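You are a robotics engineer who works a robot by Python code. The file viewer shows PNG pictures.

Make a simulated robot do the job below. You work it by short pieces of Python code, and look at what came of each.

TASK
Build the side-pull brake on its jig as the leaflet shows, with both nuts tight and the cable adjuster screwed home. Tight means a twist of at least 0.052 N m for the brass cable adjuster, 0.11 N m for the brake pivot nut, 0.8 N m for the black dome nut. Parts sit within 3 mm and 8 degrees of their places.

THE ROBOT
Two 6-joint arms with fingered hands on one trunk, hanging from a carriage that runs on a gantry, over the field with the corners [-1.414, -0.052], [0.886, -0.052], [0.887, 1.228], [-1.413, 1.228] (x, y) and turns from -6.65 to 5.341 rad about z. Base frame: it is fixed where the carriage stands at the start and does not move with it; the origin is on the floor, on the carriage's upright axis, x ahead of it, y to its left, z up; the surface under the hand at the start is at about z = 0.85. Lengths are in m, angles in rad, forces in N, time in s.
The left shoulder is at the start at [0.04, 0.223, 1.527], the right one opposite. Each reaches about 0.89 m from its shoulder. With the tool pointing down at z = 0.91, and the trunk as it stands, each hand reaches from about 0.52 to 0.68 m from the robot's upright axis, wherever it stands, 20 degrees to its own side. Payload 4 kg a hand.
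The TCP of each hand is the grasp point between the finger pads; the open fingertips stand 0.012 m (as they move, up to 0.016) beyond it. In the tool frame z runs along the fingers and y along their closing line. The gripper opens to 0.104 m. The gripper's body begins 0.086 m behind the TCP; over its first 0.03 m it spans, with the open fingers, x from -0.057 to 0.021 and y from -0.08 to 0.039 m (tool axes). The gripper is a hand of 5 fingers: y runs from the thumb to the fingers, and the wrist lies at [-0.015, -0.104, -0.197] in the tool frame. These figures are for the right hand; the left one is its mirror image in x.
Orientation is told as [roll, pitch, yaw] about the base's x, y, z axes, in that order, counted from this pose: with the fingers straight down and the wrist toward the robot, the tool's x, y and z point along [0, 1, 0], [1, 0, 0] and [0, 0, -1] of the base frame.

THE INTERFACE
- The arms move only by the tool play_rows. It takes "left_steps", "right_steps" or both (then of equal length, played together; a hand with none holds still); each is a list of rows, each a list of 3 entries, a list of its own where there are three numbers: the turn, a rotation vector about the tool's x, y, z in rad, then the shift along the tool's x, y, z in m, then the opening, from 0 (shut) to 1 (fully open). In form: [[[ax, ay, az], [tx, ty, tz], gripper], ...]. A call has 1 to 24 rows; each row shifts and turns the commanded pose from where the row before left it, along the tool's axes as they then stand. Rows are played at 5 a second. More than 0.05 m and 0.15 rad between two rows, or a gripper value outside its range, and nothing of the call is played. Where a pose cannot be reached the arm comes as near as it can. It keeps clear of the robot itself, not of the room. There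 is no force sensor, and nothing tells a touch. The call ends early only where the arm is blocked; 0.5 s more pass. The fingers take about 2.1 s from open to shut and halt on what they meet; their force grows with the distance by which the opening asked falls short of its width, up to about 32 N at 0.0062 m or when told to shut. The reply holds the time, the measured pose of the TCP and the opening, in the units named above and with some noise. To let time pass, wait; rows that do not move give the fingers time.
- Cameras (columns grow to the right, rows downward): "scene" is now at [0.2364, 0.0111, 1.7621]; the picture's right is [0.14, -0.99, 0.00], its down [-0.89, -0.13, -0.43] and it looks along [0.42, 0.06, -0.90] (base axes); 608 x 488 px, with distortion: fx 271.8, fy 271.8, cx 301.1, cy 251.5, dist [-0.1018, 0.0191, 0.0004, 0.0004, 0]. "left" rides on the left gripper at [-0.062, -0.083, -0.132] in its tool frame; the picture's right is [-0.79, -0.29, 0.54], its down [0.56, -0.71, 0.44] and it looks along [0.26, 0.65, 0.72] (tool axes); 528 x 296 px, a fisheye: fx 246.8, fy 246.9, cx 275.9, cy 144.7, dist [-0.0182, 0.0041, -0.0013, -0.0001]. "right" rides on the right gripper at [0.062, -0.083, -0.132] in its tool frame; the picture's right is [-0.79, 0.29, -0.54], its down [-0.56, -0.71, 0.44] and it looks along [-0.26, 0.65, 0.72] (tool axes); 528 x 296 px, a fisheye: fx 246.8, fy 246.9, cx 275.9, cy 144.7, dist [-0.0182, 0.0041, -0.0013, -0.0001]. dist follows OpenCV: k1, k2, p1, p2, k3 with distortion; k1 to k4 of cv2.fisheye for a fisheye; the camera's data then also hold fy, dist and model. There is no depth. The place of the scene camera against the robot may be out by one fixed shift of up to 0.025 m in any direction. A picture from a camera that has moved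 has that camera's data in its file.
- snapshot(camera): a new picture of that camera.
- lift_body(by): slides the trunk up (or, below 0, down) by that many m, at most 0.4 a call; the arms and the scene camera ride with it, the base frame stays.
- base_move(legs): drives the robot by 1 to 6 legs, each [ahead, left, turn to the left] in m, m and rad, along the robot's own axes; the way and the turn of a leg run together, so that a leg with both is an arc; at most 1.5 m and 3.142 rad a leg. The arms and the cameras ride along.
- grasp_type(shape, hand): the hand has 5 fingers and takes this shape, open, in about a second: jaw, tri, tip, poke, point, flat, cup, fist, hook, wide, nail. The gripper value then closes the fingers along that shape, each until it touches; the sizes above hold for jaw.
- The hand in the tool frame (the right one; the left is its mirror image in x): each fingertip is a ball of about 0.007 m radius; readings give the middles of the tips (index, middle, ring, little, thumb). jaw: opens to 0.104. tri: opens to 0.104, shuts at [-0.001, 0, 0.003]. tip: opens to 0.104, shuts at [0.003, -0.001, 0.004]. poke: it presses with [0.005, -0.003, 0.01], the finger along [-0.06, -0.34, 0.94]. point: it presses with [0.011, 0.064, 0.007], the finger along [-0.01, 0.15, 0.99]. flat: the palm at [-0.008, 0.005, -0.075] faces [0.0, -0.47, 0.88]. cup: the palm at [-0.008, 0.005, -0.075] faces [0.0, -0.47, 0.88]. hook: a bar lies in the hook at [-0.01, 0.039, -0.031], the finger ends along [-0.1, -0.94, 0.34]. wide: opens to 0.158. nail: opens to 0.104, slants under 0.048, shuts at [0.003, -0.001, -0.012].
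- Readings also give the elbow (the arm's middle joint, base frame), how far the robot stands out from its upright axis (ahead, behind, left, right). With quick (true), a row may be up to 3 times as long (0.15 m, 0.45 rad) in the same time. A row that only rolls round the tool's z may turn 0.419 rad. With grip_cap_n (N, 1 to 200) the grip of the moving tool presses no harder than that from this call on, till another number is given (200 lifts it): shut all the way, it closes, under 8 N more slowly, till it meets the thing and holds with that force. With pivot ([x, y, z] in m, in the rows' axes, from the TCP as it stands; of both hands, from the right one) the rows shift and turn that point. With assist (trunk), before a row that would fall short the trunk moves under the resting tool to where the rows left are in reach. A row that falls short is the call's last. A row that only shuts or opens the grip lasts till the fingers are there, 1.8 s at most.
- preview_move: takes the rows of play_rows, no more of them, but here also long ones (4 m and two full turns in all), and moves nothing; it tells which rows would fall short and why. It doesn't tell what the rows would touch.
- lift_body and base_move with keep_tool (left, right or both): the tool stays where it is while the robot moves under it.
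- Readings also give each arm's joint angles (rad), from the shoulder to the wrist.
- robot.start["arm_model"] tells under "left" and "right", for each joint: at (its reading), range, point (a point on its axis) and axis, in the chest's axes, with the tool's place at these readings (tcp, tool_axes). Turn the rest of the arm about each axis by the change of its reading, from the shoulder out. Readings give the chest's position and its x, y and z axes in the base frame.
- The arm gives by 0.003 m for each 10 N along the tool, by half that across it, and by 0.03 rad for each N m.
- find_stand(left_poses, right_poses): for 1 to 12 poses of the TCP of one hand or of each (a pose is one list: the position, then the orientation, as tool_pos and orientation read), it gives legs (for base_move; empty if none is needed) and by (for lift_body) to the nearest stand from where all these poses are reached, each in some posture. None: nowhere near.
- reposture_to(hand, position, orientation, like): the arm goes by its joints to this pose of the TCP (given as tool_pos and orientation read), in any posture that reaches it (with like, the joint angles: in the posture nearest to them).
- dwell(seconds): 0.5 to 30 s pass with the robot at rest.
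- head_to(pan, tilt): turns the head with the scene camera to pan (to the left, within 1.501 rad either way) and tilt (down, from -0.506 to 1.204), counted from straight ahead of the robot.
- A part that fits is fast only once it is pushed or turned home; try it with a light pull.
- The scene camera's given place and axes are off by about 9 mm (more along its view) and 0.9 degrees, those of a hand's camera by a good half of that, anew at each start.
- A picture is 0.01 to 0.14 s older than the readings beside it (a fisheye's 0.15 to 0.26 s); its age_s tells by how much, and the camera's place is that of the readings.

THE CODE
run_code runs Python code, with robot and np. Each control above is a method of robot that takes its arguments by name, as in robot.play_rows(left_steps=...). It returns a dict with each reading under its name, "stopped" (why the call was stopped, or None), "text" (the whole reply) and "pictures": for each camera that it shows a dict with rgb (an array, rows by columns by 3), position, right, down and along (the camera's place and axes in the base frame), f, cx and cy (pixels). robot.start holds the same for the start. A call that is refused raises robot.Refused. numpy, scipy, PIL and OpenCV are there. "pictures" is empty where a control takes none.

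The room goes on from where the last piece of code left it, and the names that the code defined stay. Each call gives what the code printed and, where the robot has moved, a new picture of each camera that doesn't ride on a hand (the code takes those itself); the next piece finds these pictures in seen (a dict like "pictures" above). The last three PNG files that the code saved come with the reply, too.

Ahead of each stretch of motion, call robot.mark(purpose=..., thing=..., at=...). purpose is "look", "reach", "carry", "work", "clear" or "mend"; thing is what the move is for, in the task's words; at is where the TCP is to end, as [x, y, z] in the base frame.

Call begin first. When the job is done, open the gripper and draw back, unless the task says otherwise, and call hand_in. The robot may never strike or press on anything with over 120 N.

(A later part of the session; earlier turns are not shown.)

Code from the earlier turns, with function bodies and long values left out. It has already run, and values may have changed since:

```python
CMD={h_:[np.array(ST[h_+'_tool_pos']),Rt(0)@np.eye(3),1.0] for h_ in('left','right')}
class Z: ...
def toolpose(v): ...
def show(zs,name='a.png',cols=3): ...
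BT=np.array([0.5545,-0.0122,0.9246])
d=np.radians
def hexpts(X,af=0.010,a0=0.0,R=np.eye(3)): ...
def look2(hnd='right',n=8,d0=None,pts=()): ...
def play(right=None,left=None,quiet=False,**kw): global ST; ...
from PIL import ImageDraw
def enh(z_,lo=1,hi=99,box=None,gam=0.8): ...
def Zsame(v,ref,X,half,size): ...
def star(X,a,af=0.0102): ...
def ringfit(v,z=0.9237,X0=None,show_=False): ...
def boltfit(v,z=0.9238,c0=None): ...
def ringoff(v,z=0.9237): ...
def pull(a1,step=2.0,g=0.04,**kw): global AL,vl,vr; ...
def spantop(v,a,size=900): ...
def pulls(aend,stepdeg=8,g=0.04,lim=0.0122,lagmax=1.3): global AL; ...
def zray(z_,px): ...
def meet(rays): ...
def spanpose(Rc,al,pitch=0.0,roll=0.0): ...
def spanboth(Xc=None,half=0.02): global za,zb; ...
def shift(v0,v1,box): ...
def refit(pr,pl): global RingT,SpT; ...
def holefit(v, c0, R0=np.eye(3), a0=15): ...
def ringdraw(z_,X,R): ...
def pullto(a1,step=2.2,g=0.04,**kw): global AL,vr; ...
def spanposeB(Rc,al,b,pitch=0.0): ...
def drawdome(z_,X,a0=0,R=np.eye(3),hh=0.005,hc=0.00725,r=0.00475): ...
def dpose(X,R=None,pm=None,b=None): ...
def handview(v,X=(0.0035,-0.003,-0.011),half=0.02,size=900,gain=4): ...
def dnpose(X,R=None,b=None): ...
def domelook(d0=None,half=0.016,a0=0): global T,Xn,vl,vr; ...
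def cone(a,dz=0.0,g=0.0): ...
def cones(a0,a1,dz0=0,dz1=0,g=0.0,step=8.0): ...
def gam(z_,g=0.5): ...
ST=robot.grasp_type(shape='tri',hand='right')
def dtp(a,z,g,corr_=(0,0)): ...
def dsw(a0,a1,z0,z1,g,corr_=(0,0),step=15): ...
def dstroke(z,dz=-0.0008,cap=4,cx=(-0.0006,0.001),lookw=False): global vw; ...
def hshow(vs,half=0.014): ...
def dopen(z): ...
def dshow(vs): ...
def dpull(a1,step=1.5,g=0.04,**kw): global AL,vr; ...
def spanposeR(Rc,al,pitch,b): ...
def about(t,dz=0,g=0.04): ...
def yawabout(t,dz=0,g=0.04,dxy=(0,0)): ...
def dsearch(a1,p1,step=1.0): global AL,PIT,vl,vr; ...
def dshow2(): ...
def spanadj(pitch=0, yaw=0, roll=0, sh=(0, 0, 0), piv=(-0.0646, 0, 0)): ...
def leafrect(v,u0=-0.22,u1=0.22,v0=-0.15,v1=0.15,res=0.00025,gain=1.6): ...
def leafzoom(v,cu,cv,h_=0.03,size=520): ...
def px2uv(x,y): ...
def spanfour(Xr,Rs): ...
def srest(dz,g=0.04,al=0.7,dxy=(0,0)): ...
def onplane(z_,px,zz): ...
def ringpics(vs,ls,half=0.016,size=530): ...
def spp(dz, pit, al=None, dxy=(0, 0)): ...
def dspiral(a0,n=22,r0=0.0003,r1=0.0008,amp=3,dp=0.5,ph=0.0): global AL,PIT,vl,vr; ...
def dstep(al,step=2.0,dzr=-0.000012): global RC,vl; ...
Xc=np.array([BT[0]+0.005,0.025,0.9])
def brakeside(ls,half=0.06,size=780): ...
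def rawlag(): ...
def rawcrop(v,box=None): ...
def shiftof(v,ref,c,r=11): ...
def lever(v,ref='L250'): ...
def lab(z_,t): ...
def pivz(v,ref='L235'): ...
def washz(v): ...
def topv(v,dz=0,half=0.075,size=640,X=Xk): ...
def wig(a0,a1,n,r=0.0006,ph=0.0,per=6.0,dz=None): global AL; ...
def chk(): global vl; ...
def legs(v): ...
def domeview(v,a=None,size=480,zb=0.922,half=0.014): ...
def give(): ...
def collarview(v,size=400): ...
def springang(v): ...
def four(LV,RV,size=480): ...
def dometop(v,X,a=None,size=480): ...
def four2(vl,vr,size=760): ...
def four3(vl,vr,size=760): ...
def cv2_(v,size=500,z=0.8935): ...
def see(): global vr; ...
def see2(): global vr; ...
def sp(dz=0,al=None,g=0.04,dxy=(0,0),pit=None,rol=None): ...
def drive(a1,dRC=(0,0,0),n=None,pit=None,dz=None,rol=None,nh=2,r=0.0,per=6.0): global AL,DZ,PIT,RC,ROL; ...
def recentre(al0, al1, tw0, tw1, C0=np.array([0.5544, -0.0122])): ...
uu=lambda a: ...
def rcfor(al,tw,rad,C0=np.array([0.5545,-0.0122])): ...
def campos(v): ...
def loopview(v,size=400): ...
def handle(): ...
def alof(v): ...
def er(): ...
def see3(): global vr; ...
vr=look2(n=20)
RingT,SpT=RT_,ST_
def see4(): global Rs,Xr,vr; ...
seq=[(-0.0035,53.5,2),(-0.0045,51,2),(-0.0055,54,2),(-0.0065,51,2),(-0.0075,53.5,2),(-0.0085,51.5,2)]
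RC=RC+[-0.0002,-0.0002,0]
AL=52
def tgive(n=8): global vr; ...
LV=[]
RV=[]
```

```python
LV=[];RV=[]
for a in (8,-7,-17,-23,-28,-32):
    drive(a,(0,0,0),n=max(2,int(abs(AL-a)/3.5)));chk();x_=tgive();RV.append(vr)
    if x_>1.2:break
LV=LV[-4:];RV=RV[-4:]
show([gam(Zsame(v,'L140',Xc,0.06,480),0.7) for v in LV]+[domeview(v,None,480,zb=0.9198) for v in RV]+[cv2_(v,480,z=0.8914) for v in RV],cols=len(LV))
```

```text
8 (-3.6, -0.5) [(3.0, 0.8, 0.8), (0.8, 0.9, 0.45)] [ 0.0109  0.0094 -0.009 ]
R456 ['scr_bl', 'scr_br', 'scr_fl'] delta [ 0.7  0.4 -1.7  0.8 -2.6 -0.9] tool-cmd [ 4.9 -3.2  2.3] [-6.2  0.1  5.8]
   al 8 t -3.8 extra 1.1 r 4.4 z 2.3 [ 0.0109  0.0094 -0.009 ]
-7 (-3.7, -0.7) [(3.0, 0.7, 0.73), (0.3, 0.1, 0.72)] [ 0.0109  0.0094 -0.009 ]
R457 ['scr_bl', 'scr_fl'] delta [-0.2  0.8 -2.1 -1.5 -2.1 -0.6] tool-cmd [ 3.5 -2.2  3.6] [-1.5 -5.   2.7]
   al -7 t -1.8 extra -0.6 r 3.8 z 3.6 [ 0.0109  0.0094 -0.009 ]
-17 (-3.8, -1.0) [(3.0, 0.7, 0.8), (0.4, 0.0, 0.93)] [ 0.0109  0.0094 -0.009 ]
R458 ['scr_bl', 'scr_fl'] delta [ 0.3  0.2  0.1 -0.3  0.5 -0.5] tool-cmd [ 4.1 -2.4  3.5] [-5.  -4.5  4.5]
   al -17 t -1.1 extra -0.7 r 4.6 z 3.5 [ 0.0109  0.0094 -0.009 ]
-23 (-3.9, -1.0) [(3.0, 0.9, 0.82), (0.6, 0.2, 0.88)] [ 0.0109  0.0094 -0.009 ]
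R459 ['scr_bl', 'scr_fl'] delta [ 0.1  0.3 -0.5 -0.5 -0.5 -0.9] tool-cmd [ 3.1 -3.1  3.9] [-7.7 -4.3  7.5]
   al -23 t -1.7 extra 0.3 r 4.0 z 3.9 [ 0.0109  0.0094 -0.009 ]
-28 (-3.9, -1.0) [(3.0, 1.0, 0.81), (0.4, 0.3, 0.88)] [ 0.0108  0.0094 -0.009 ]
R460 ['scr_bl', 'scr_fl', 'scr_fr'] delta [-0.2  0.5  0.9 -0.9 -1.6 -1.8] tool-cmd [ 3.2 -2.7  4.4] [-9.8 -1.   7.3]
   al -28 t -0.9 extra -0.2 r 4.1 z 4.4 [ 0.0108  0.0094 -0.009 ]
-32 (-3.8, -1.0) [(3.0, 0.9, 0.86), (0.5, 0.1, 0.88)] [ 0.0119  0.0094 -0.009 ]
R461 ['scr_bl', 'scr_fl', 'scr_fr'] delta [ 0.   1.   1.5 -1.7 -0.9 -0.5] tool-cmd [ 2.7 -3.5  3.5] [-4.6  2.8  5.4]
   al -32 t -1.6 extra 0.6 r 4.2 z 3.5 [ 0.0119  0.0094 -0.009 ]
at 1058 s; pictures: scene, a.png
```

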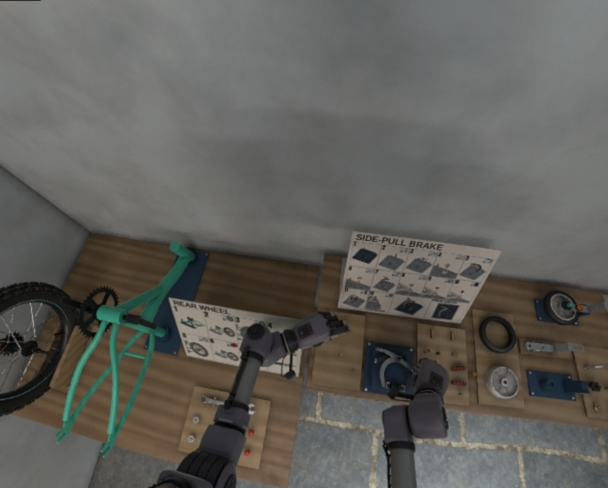

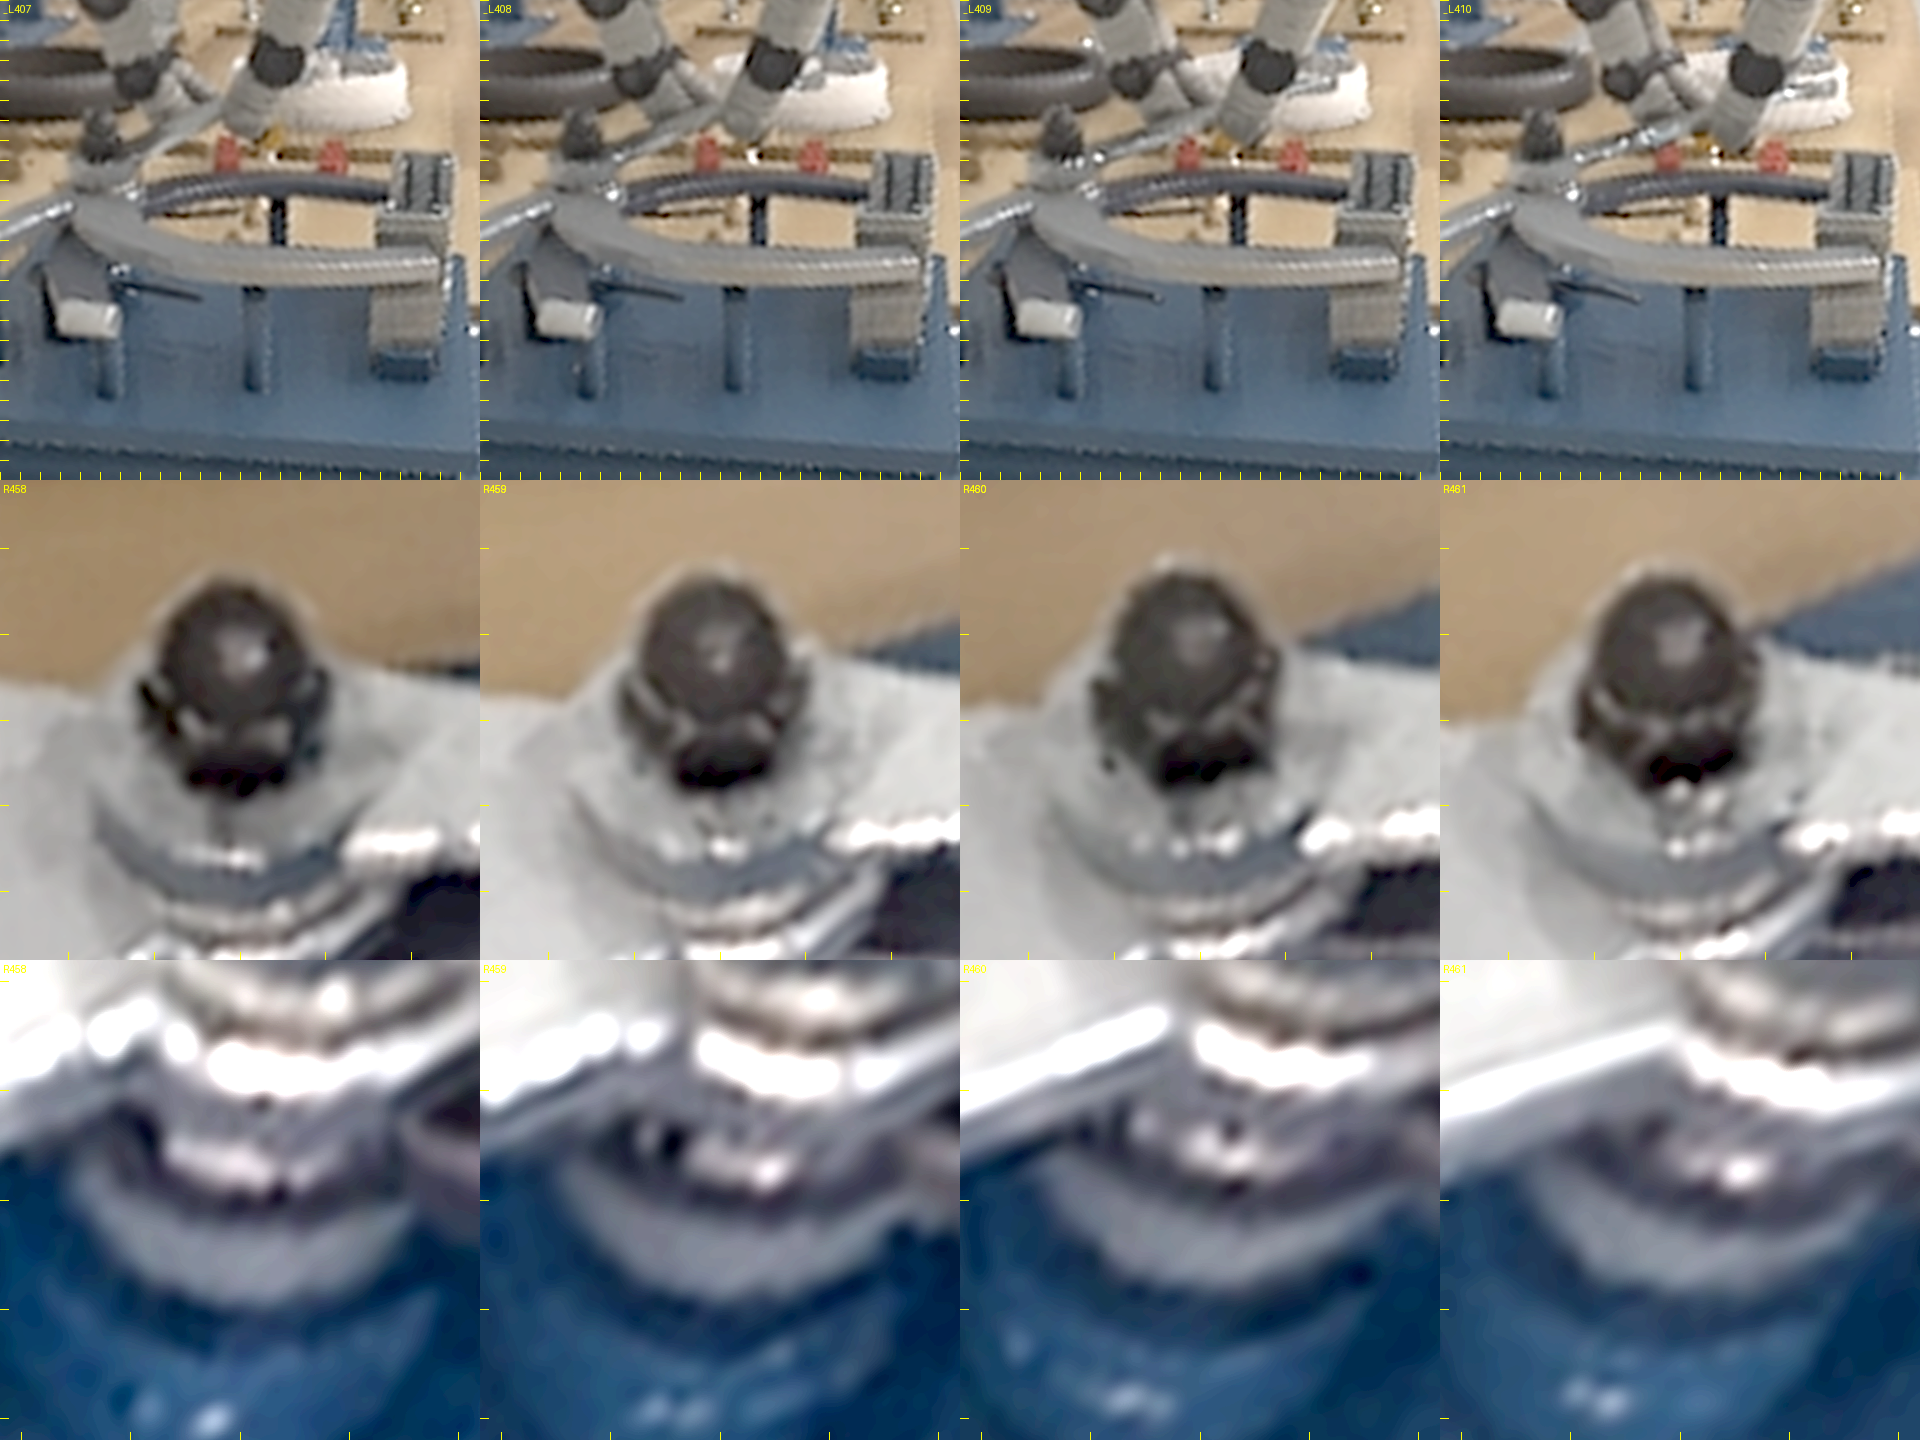

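```python
LV=[];RV=[]
for a in (-35,-38):
    drive(a,(0,0,0),n=2);chk();x_=tgive(12);RV.append(vr)
    if x_>1.2:break
show([gam(Zsame(v,'L140',Xc,0.06,480),0.7) for v in LV]+[domeview(v,None,480,zb=0.9198) for v in RV]+[cv2_(v,480,z=0.8914) for v in RV],cols=3)
```

```text
-35 (-3.9, -1.0) [(3.0, 0.8, 0.86), (0.6, 0.0, 0.89)] [ 0.0119  0.0088 -0.009 ]
R462 ['scr_bl', 'scr_fl'] delta [-0.2  0.5  0.2 -1.1 -0.7 -0.9] tool-cmd [ 2.7 -2.7  3.7] [-6.2 -3.5  7.4]
   al -35 t -0.7 extra -0.1 r 3.8 z 3.7 [ 0.0119  0.0088 -0.009 ]
-38 (-3.9, -1.1) [(3.0, 0.8, 0.88), (0.5, 0.0, 0.92)] [ 0.0119  0.0088 -0.009 ]
R463 ['scr_bl', 'scr_fl'] delta [ 0.2  0.5  0.3 -1.  -0.1 -1.4] tool-cmd [ 2.9 -2.4  3.8] [-2.3  2.8  3. ]
   al -38 t -0.0 extra -0.6 r 3.8 z 3.8 [ 0.0119  0.0088 -0.009 ]
at 1060 s; pictures: scene, a.png
```

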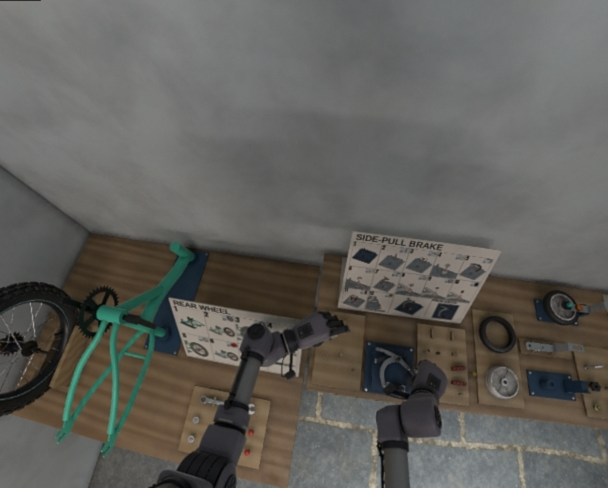

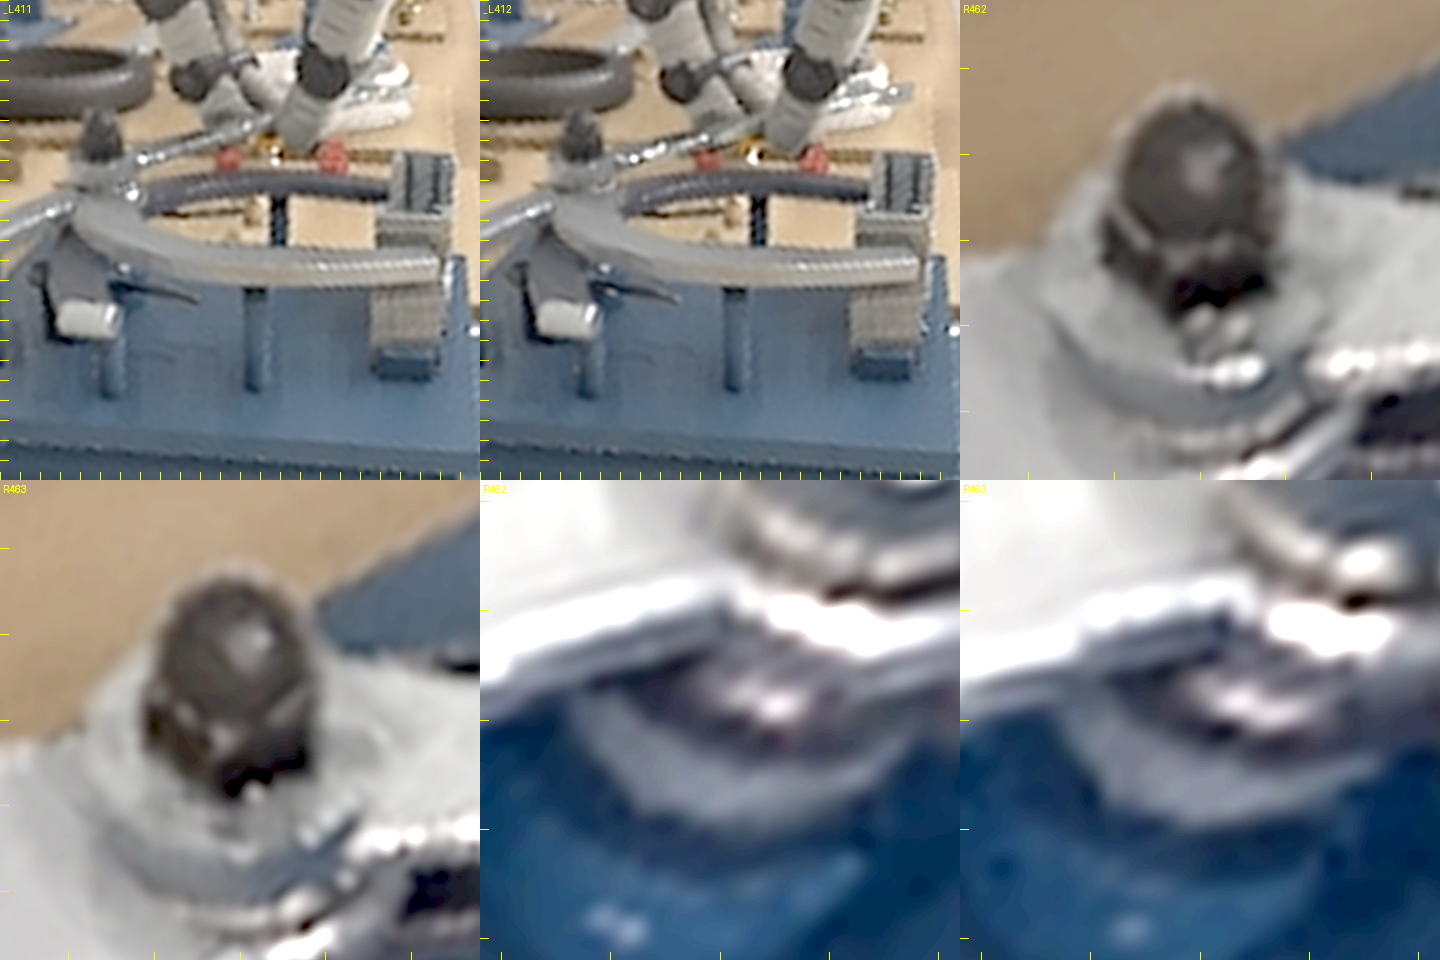

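```python
seq=[(-0.0098,-36,1),(-0.0098,-35,0),(-0.0096,-36.5,-0.8),(-0.0092,-34.5,-1.4),(-0.0088,-36.5,-1.8),(-0.0084,-35,-1.8)]
RC=RC+[0.0,0.0003,0]
play(right=[sp(z_,a,pit=d(p_)) for z_,a,p_ in seq]+[sp(-0.0084,-35.5,pit=d(-1.8))]*2,quiet=True);AL=-35.5;DZ=-0.0084;PIT=d(-1.8);see4()
```

```text
-35.5 (-4.1, -0.9) [(3.0, 1.3, 0.83), (0.0, 0.1, 0.93)] [ 0.0119  0.0088 -0.009 ]
R464 ['scr_bl', 'scr_fl', 'scr_fr'] delta [-0.5  0.2  2.2  0.1 -2.2 -1. ] tool-cmd [ 3.3 -2.2  3.7] [-4.6 -2.   5.6]
   t 0.1 r 3.9 z 3.7  handle angle -35.1
   ring [ 0.5548 -0.0122  0.9207] up [-0.023  0.019  1.   ]
at 1061 s; pictures: scene, a.png
```

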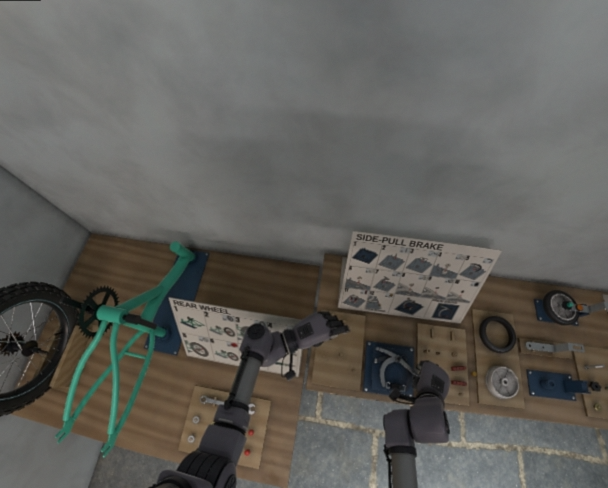

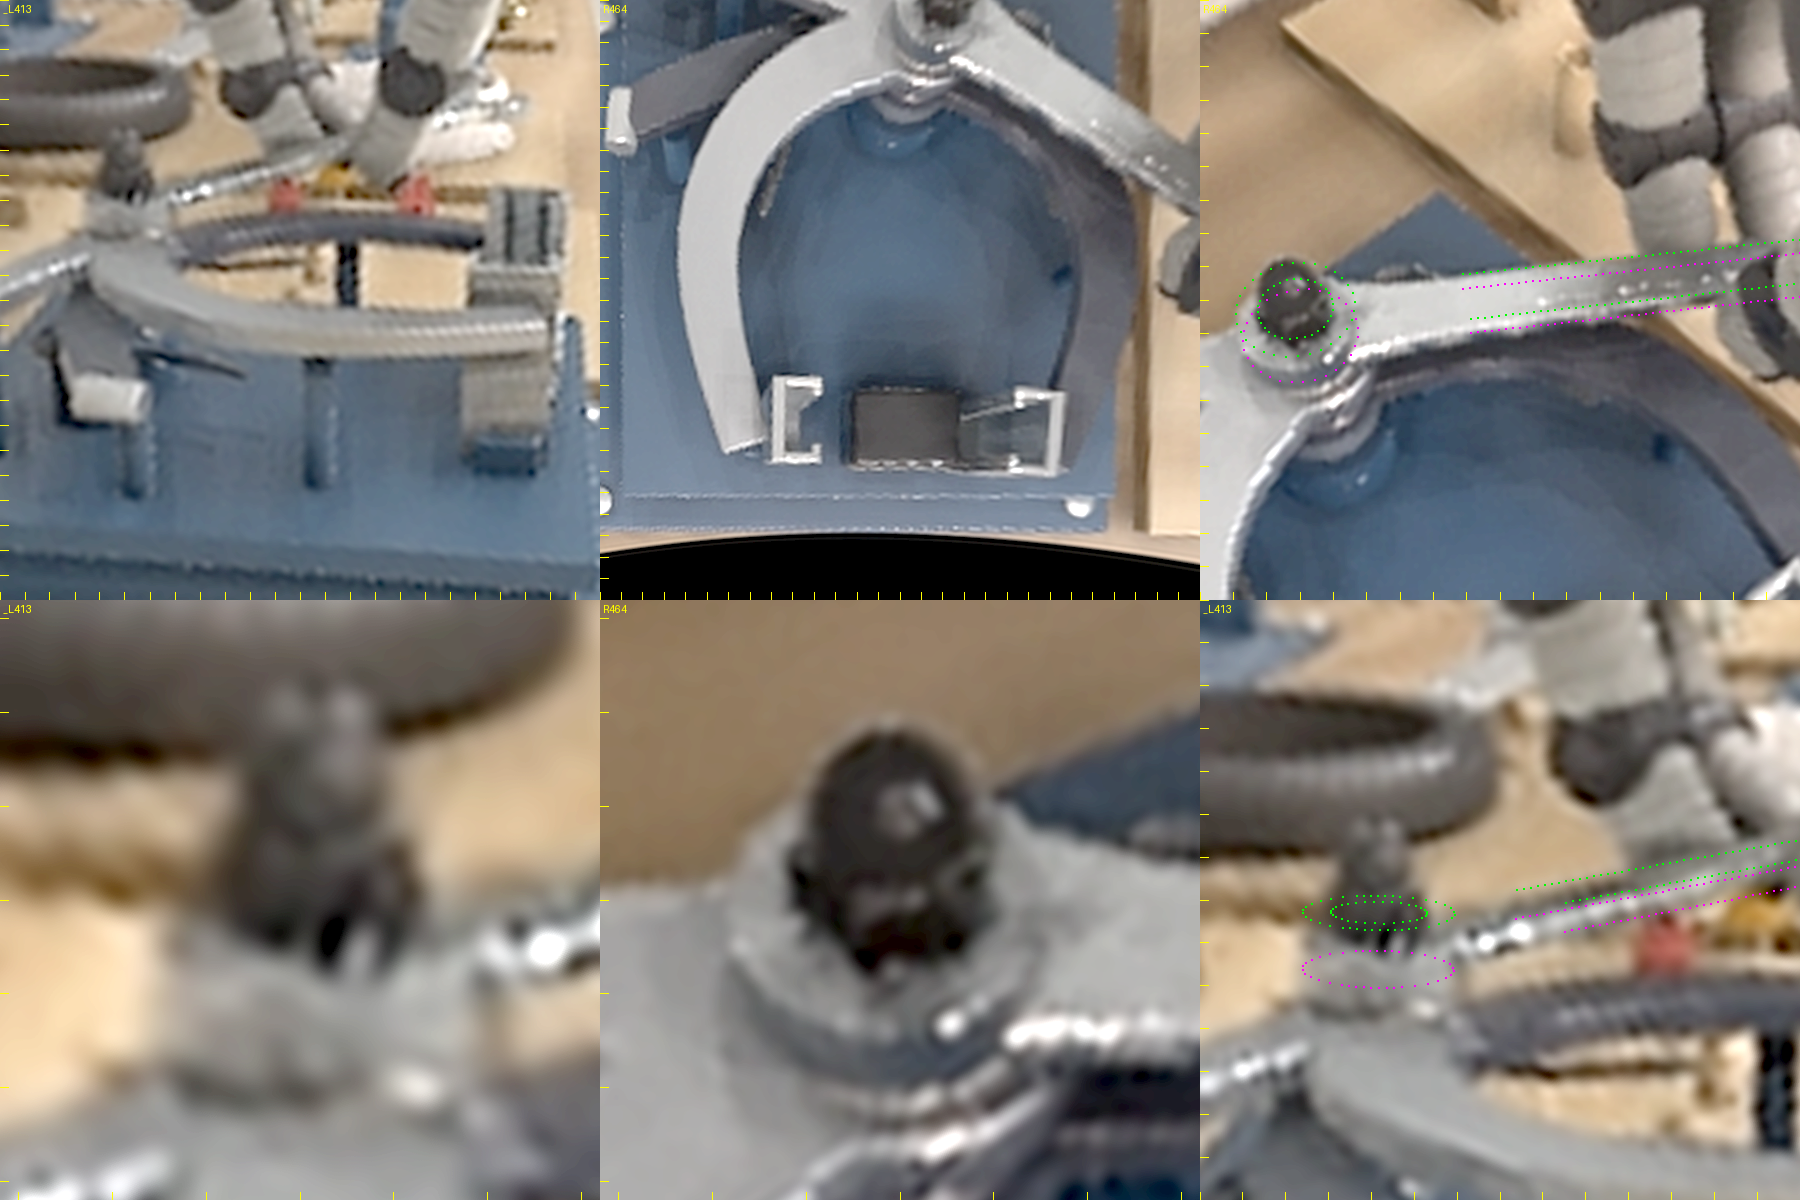

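```python
seq=[(-0.0088,-34,-2.5),(-0.009,-32,-3),(-0.009,-34,-3.3),(-0.009,-36,-3.3),(-0.009,-37.5,-3.3),(-0.009,-35.5,-3.3)]
play(right=[sp(z_,a,pit=d(p_)) for z_,a,p_ in seq]+[sp(-0.009,-34.5,pit=d(-3.3))]*2,quiet=True);AL=-34.5;DZ=-0.009;PIT=d(-3.3);see4()
```

```text
-34.5 (-3.9, -0.9) [(3.0, 1.3, 0.82), (0.0, 0.3, 0.92)] [ 0.0106  0.0076 -0.009 ]
R465 ['scr_bl', 'scr_fl', 'scr_fr'] delta [-0.3 -0.3 -3.1  0.3 -1.4 -1.5] tool-cmd [ 4.1 -2.5  3.6] [-5.5 -1.4  1.5]
   t 0.3 r 4.8 z 3.6  handle angle -34.4
   ring [ 0.5555 -0.0127  0.9218] up [-0.044  0.034  0.998]
at 1063 s; pictures: scene, a.png
```

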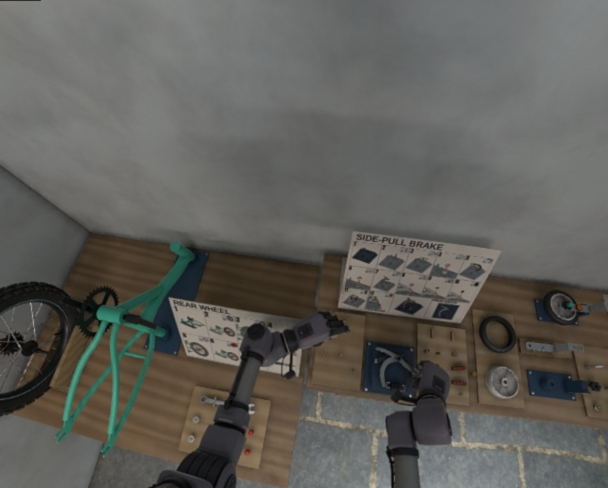

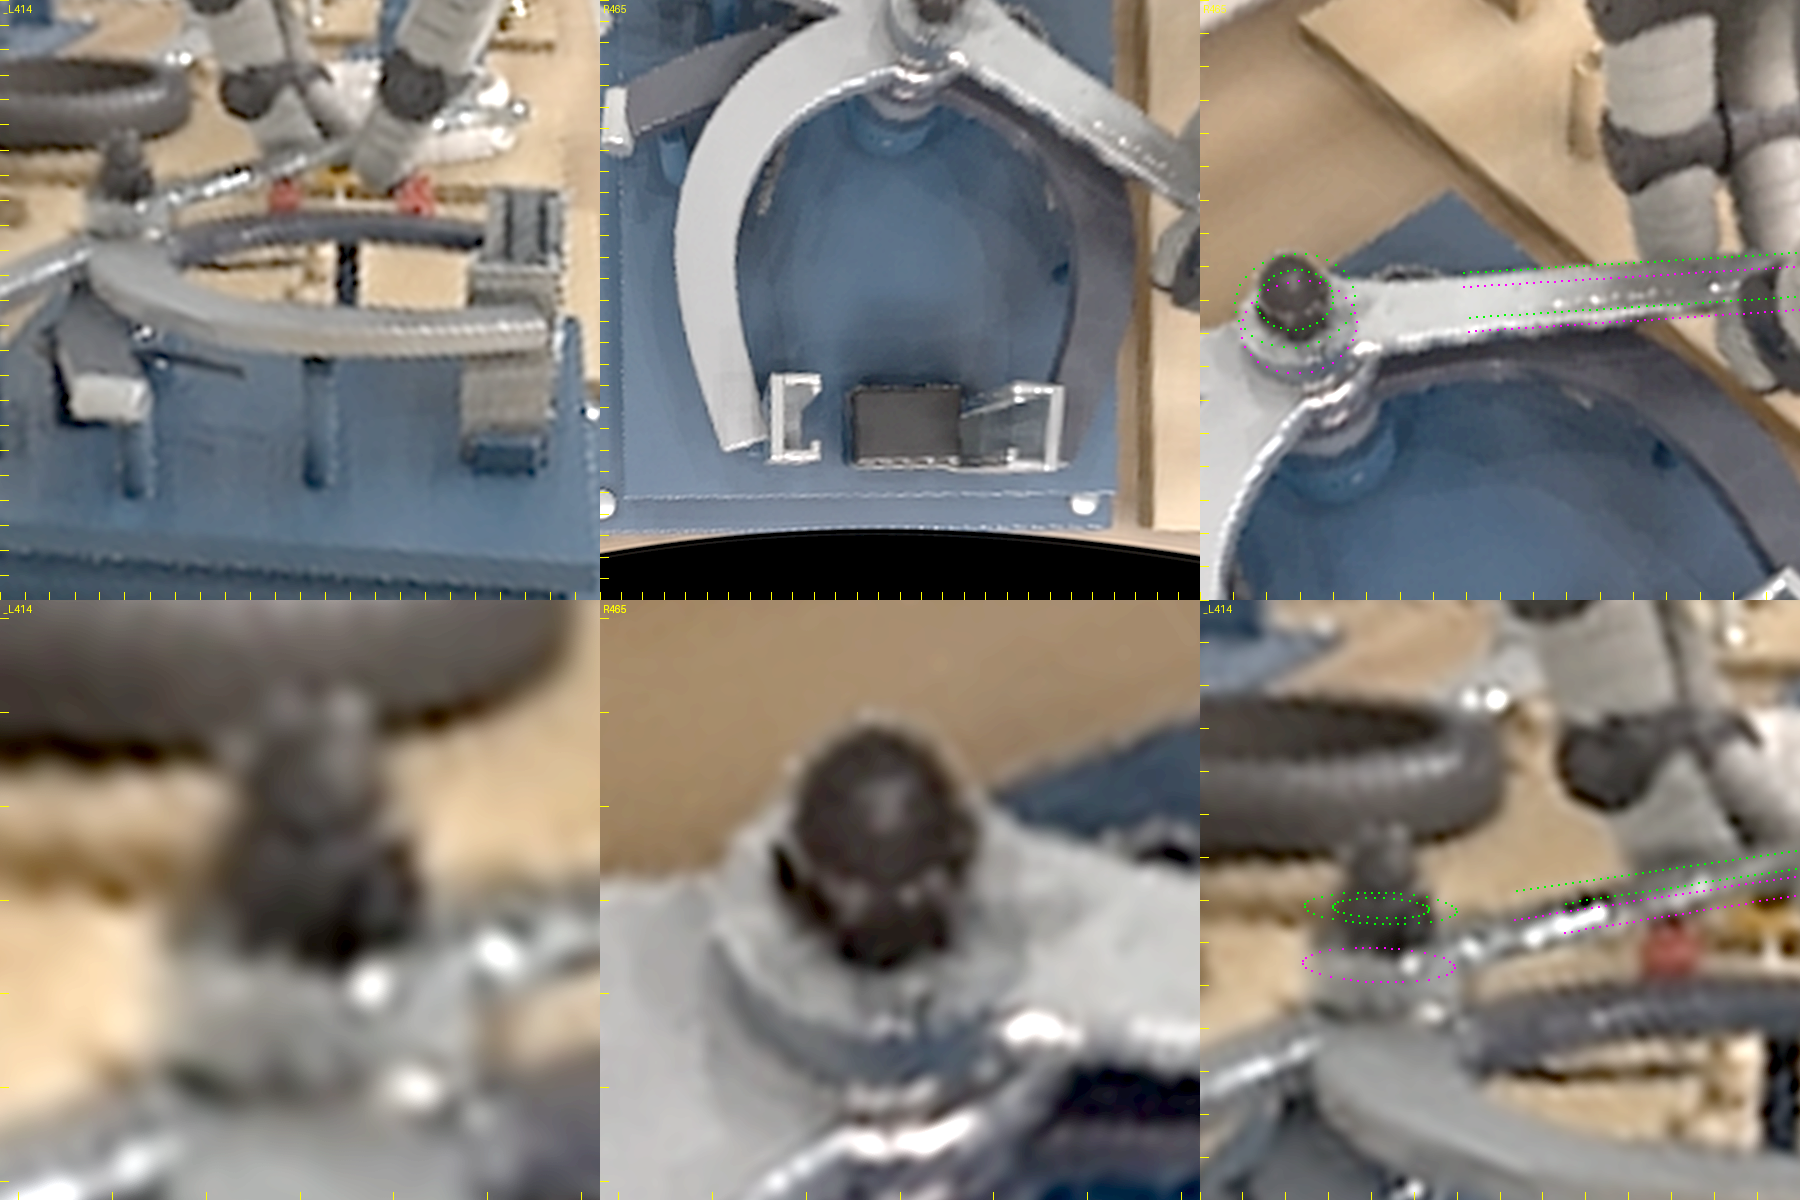

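```python
C0=np.array([0.5543,-0.0120])
drive(-16,rcfor(-16,0.009,0.0,C0)-RC,n=6,nh=0,pit=0,dz=-0.0098,rol=-2)
drive(-3,rcfor(-3,0.009,0.0003,C0)-RC,n=6);see4()
```

```text
-3 (0.2, -0.8) [(0.7, 0.5, 0.88), (-0.1, 0.0, 0.95)] [ 0.0119  0.0075 -0.0095]
R466 ['scr_bl', 'scr_fl'] delta [ 1.2  0.4 -3.  -0.6 -0.7 -0.9] tool-cmd [ 3.  -0.9  3.3] [-2.1  0.7  0.2]
   t -0.8 r 3.1 z 3.3  handle angle -11.7
   ring [ 0.5549 -0.0025  0.9162] up [0.008 0.033 0.999]
at 1066 s; pictures: scene, a.png
```

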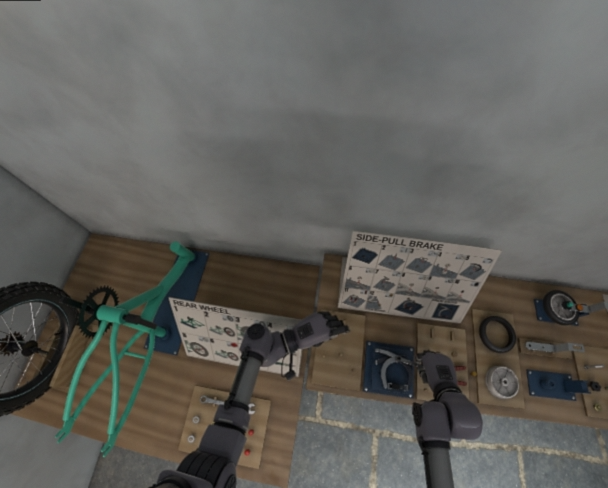

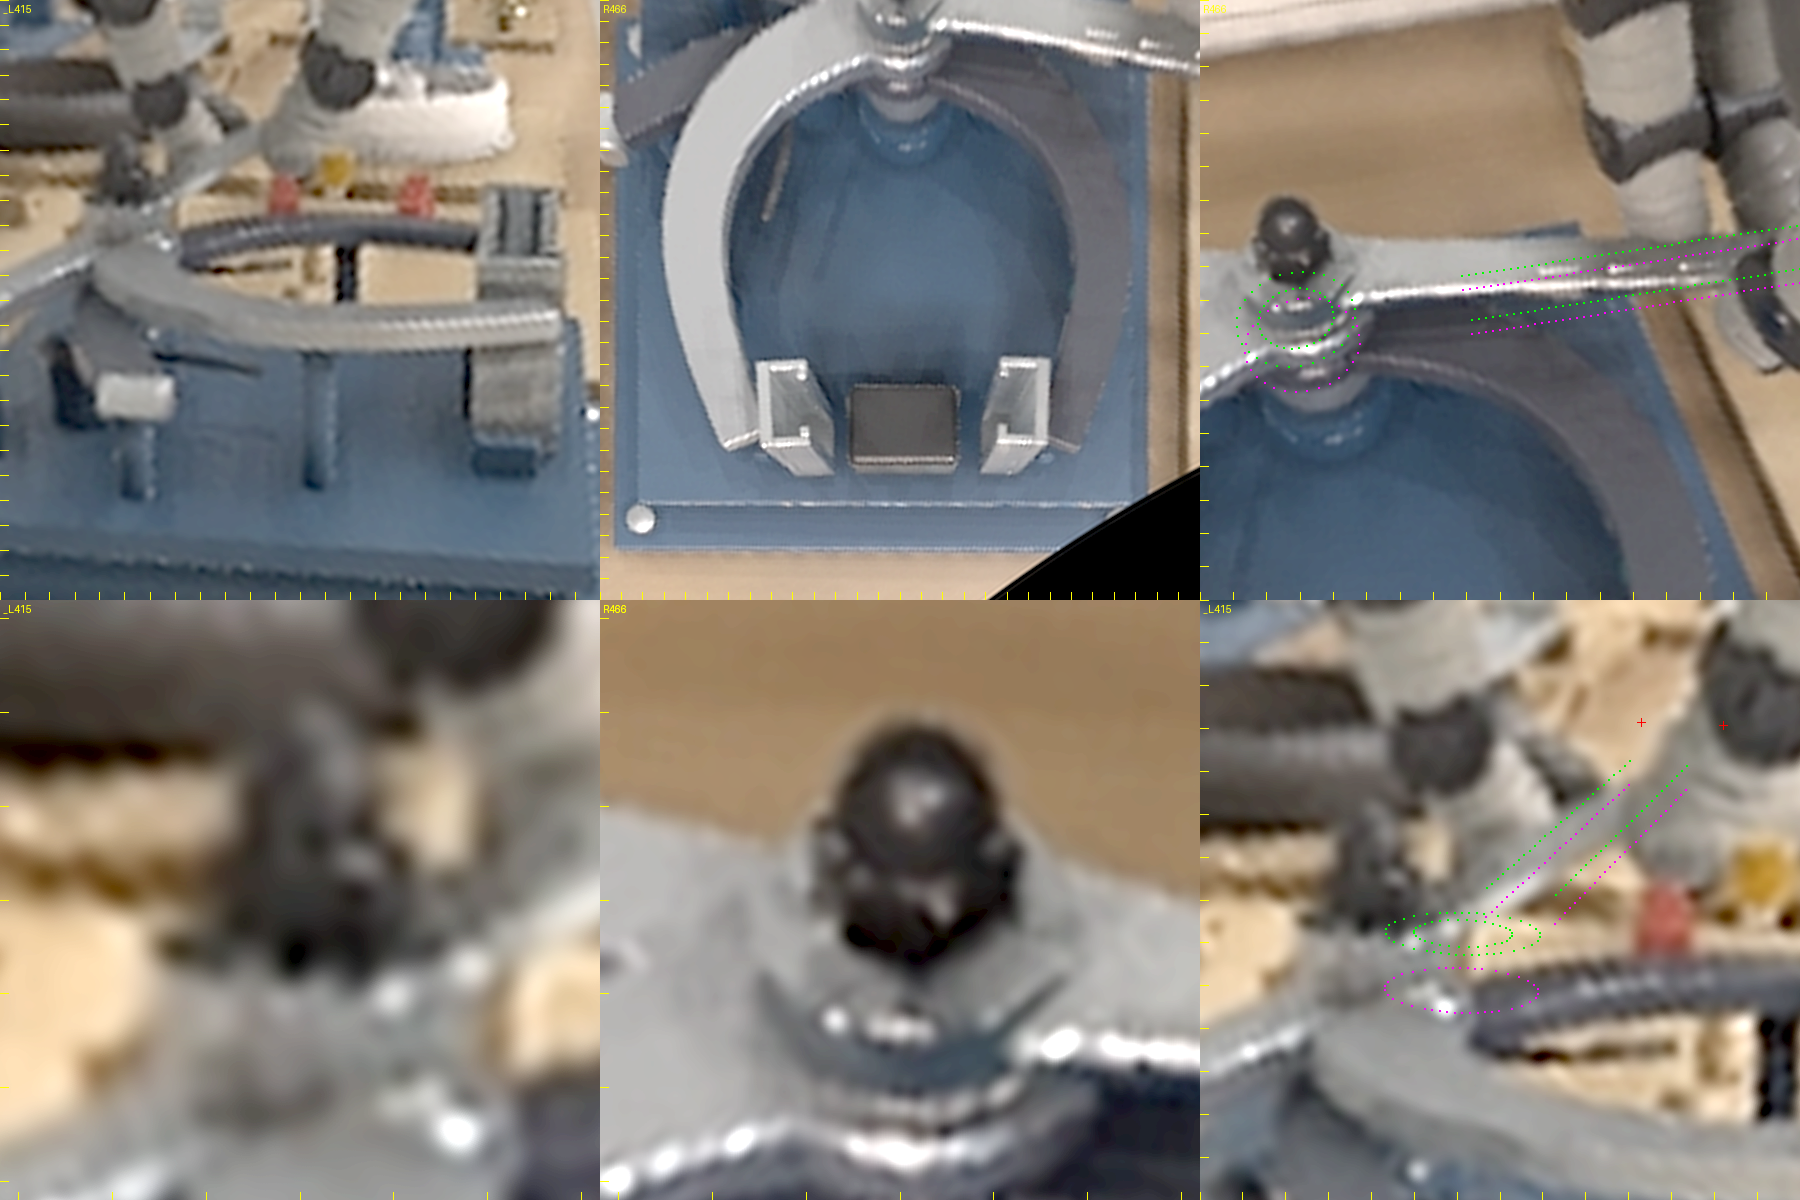

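```python
drive(5,rcfor(5,0.009,0.0003,C0)-RC,n=4);chk()
drive(-7,rcfor(-7,0.0,0.0,C0)-RC,n=5,nh=0,rol=0,pit=-1.0)
seq=[(-0.0094,-9,-2),(-0.009,-6.5,-2.5),(-0.0086,-10,-2.5),(-0.008,-7.5,-2.5)]
play(right=[sp(z_,a,pit=d(p_)) for z_,a,p_ in seq]+[sp(-0.008,-8.5,pit=d(-2.5))]*2,quiet=True);AL=-8.5;DZ=-0.008;PIT=d(-2.5);see4()
```

```text
5 (2.3, -0.3) [(0.8, 1.1, 0.85), (-0.7, 0.2, 0.71)] [ 0.0119  0.0075 -0.0095]
-8.5 (2.3, 0.0) [(1.4, 0.6, 0.87), (0.0, 0.3, 0.75)] [ 0.0116  0.0089 -0.009 ]
R467 ['scr_bl', 'scr_fl'] delta [-0.2  0.4 -0.6 -0.9 -0.7 -0.1] tool-cmd [ 2.9 -1.9  4. ] [ 3.1 -4.3  1.3]
   t -1.4 r 3.1 z 4.0  handle angle -8.9
   ring [ 0.5535 -0.0121  0.9221] up [-0.042 -0.001  0.999]
at 1071 s; pictures: scene, a.png
```

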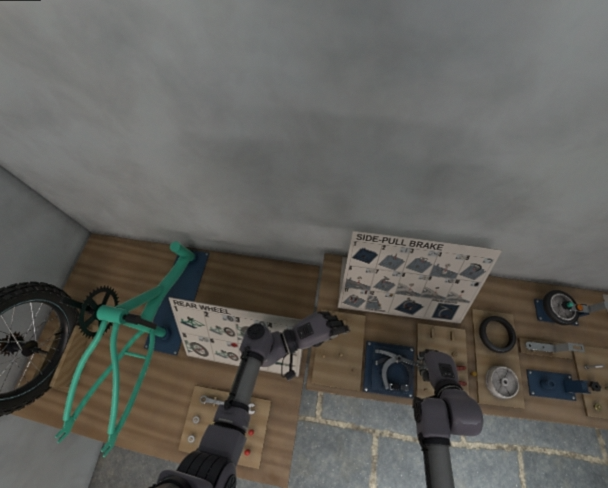

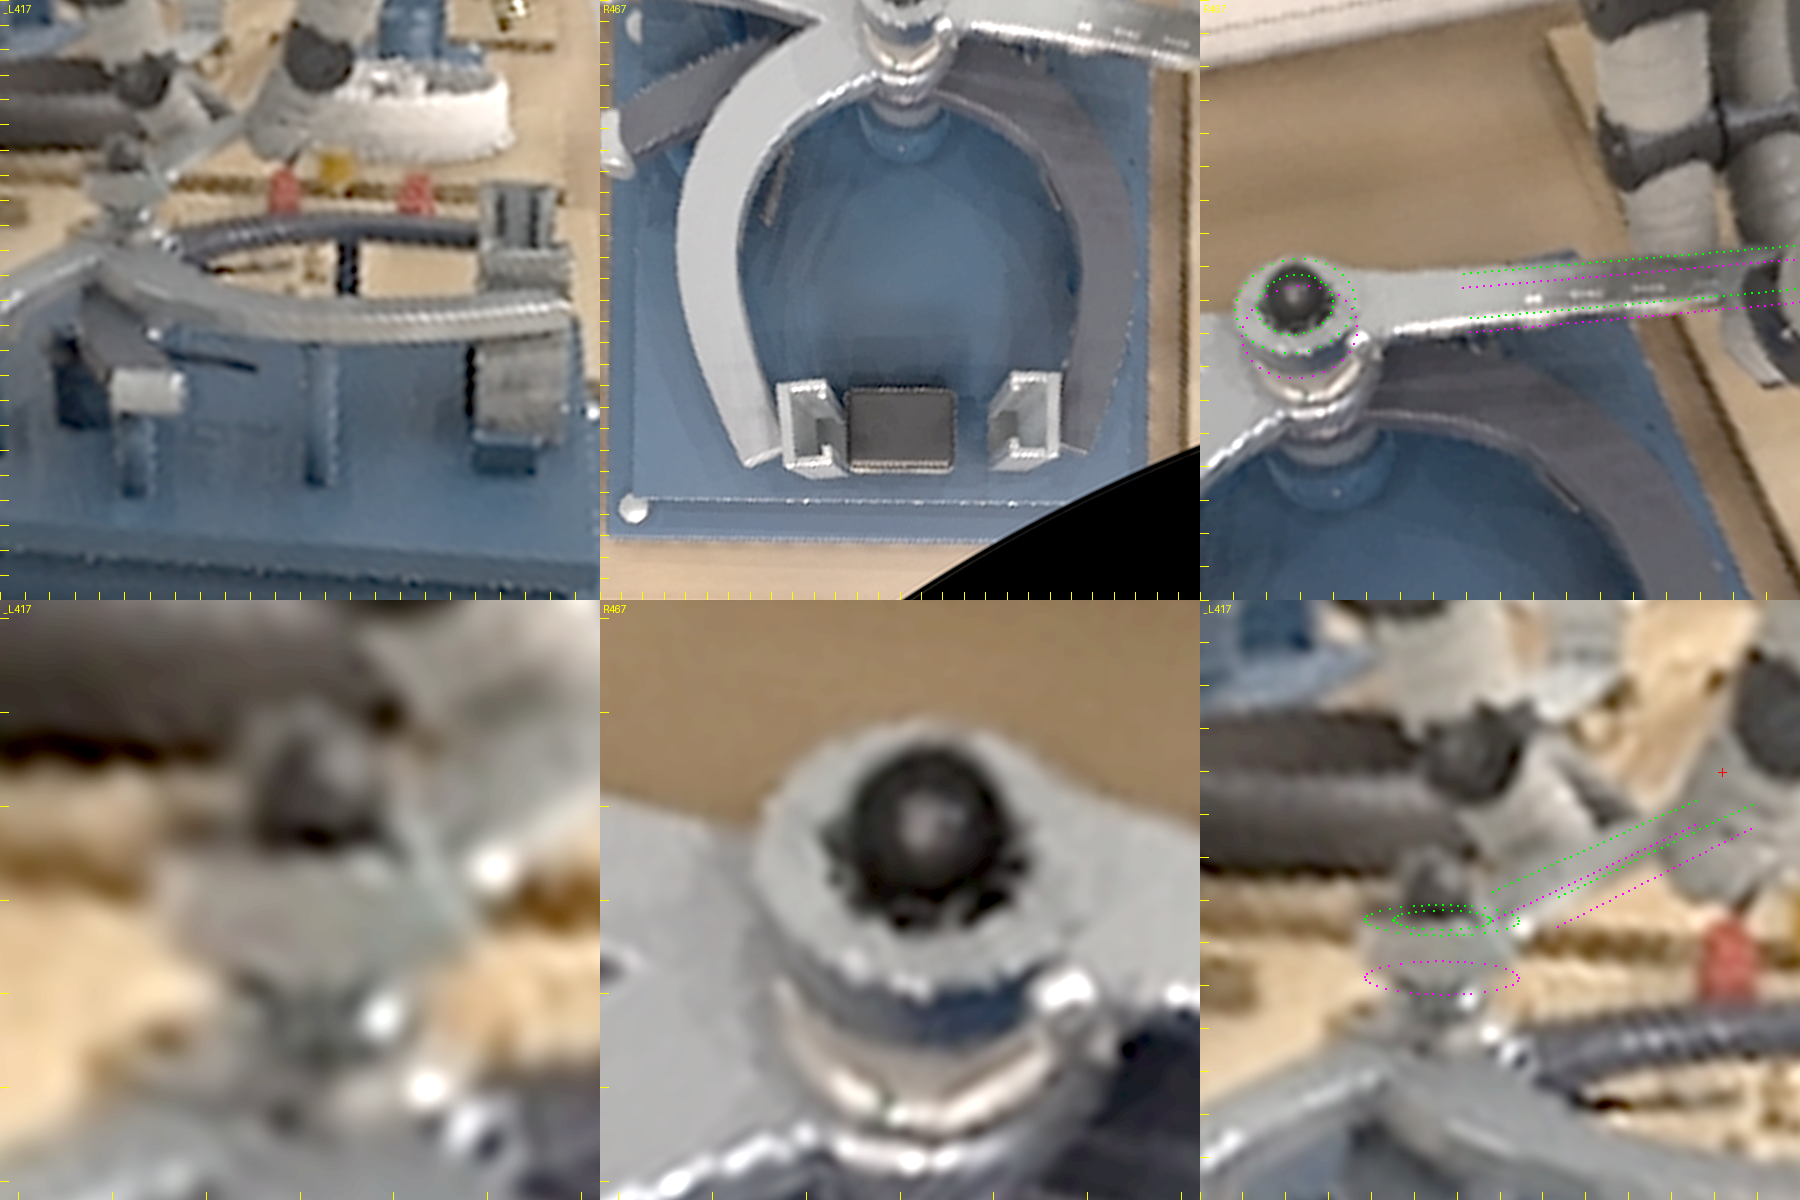

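```python
RC=RC+[0.0006,0,0]
seq=[(-0.0065,-7.5,-2.2),(-0.005,-9,-2),(-0.0035,-7.5,-1.8),(-0.002,-9,-1.5),(0.0,-8,-1.2),(0.003,-8,-1),(0.007,-8,-0.5),(0.009,-6,0)]
play(right=[sp(z_,a,pit=d(p_)) for z_,a,p_ in seq]+[sp(0.009,-6,pit=0)]*1,quiet=True);AL=-6;DZ=0.009;PIT=0.0
chk();vr=look2(n=12);pp,RR=toolpose(vr);Xr=pp+RR@RingT;Rs=RR@SpT;spanfour(Xr,Rs)
def nutsheet(a1,a2,name='b.png'):
    zs=[]
    for a in a1:
        z_=enh(Z(vr,[BT[0],BT[1],0.919],0.012,'side',500),0.5,99.5,gam=0.8);z_.d=ImageDraw.Draw(z_.im)
        for zz,cl in ((0.913,(255,0,255)),(0.918,(0,255,0)),(0.9198,(255,0,0)),(0.9248,(0,255,255))):z_.line(hexpts([BT[0],BT[1],zz],0.010,d(a-30)),cl)
        lab(z_,str(a));zs.append(z_)
    zs.append(enh(Z(vr,[BT[0],BT[1],0.919],0.012,'side',500),0.5,99.5,gam=0.8));show(zs,name=name,cols=4)
nutsheet((40,50,60),None)
```

```text
-6 (2.3, -0.2) [(1.7, 0.5, 0.88), (0.1, -0.3, 0.52)] [ 0.0116  0.0089 -0.009 ]
R468 ['scr_br', 'scr_fl'] delta [-0.9  0.8  1.5 -0.9 -1.9 -1.8] tool-cmd [ 4.1 -1.3  3. ] [-2.9 -3.6  6. ]
at 1073 s; pictures: scene, a.png, b.png
```

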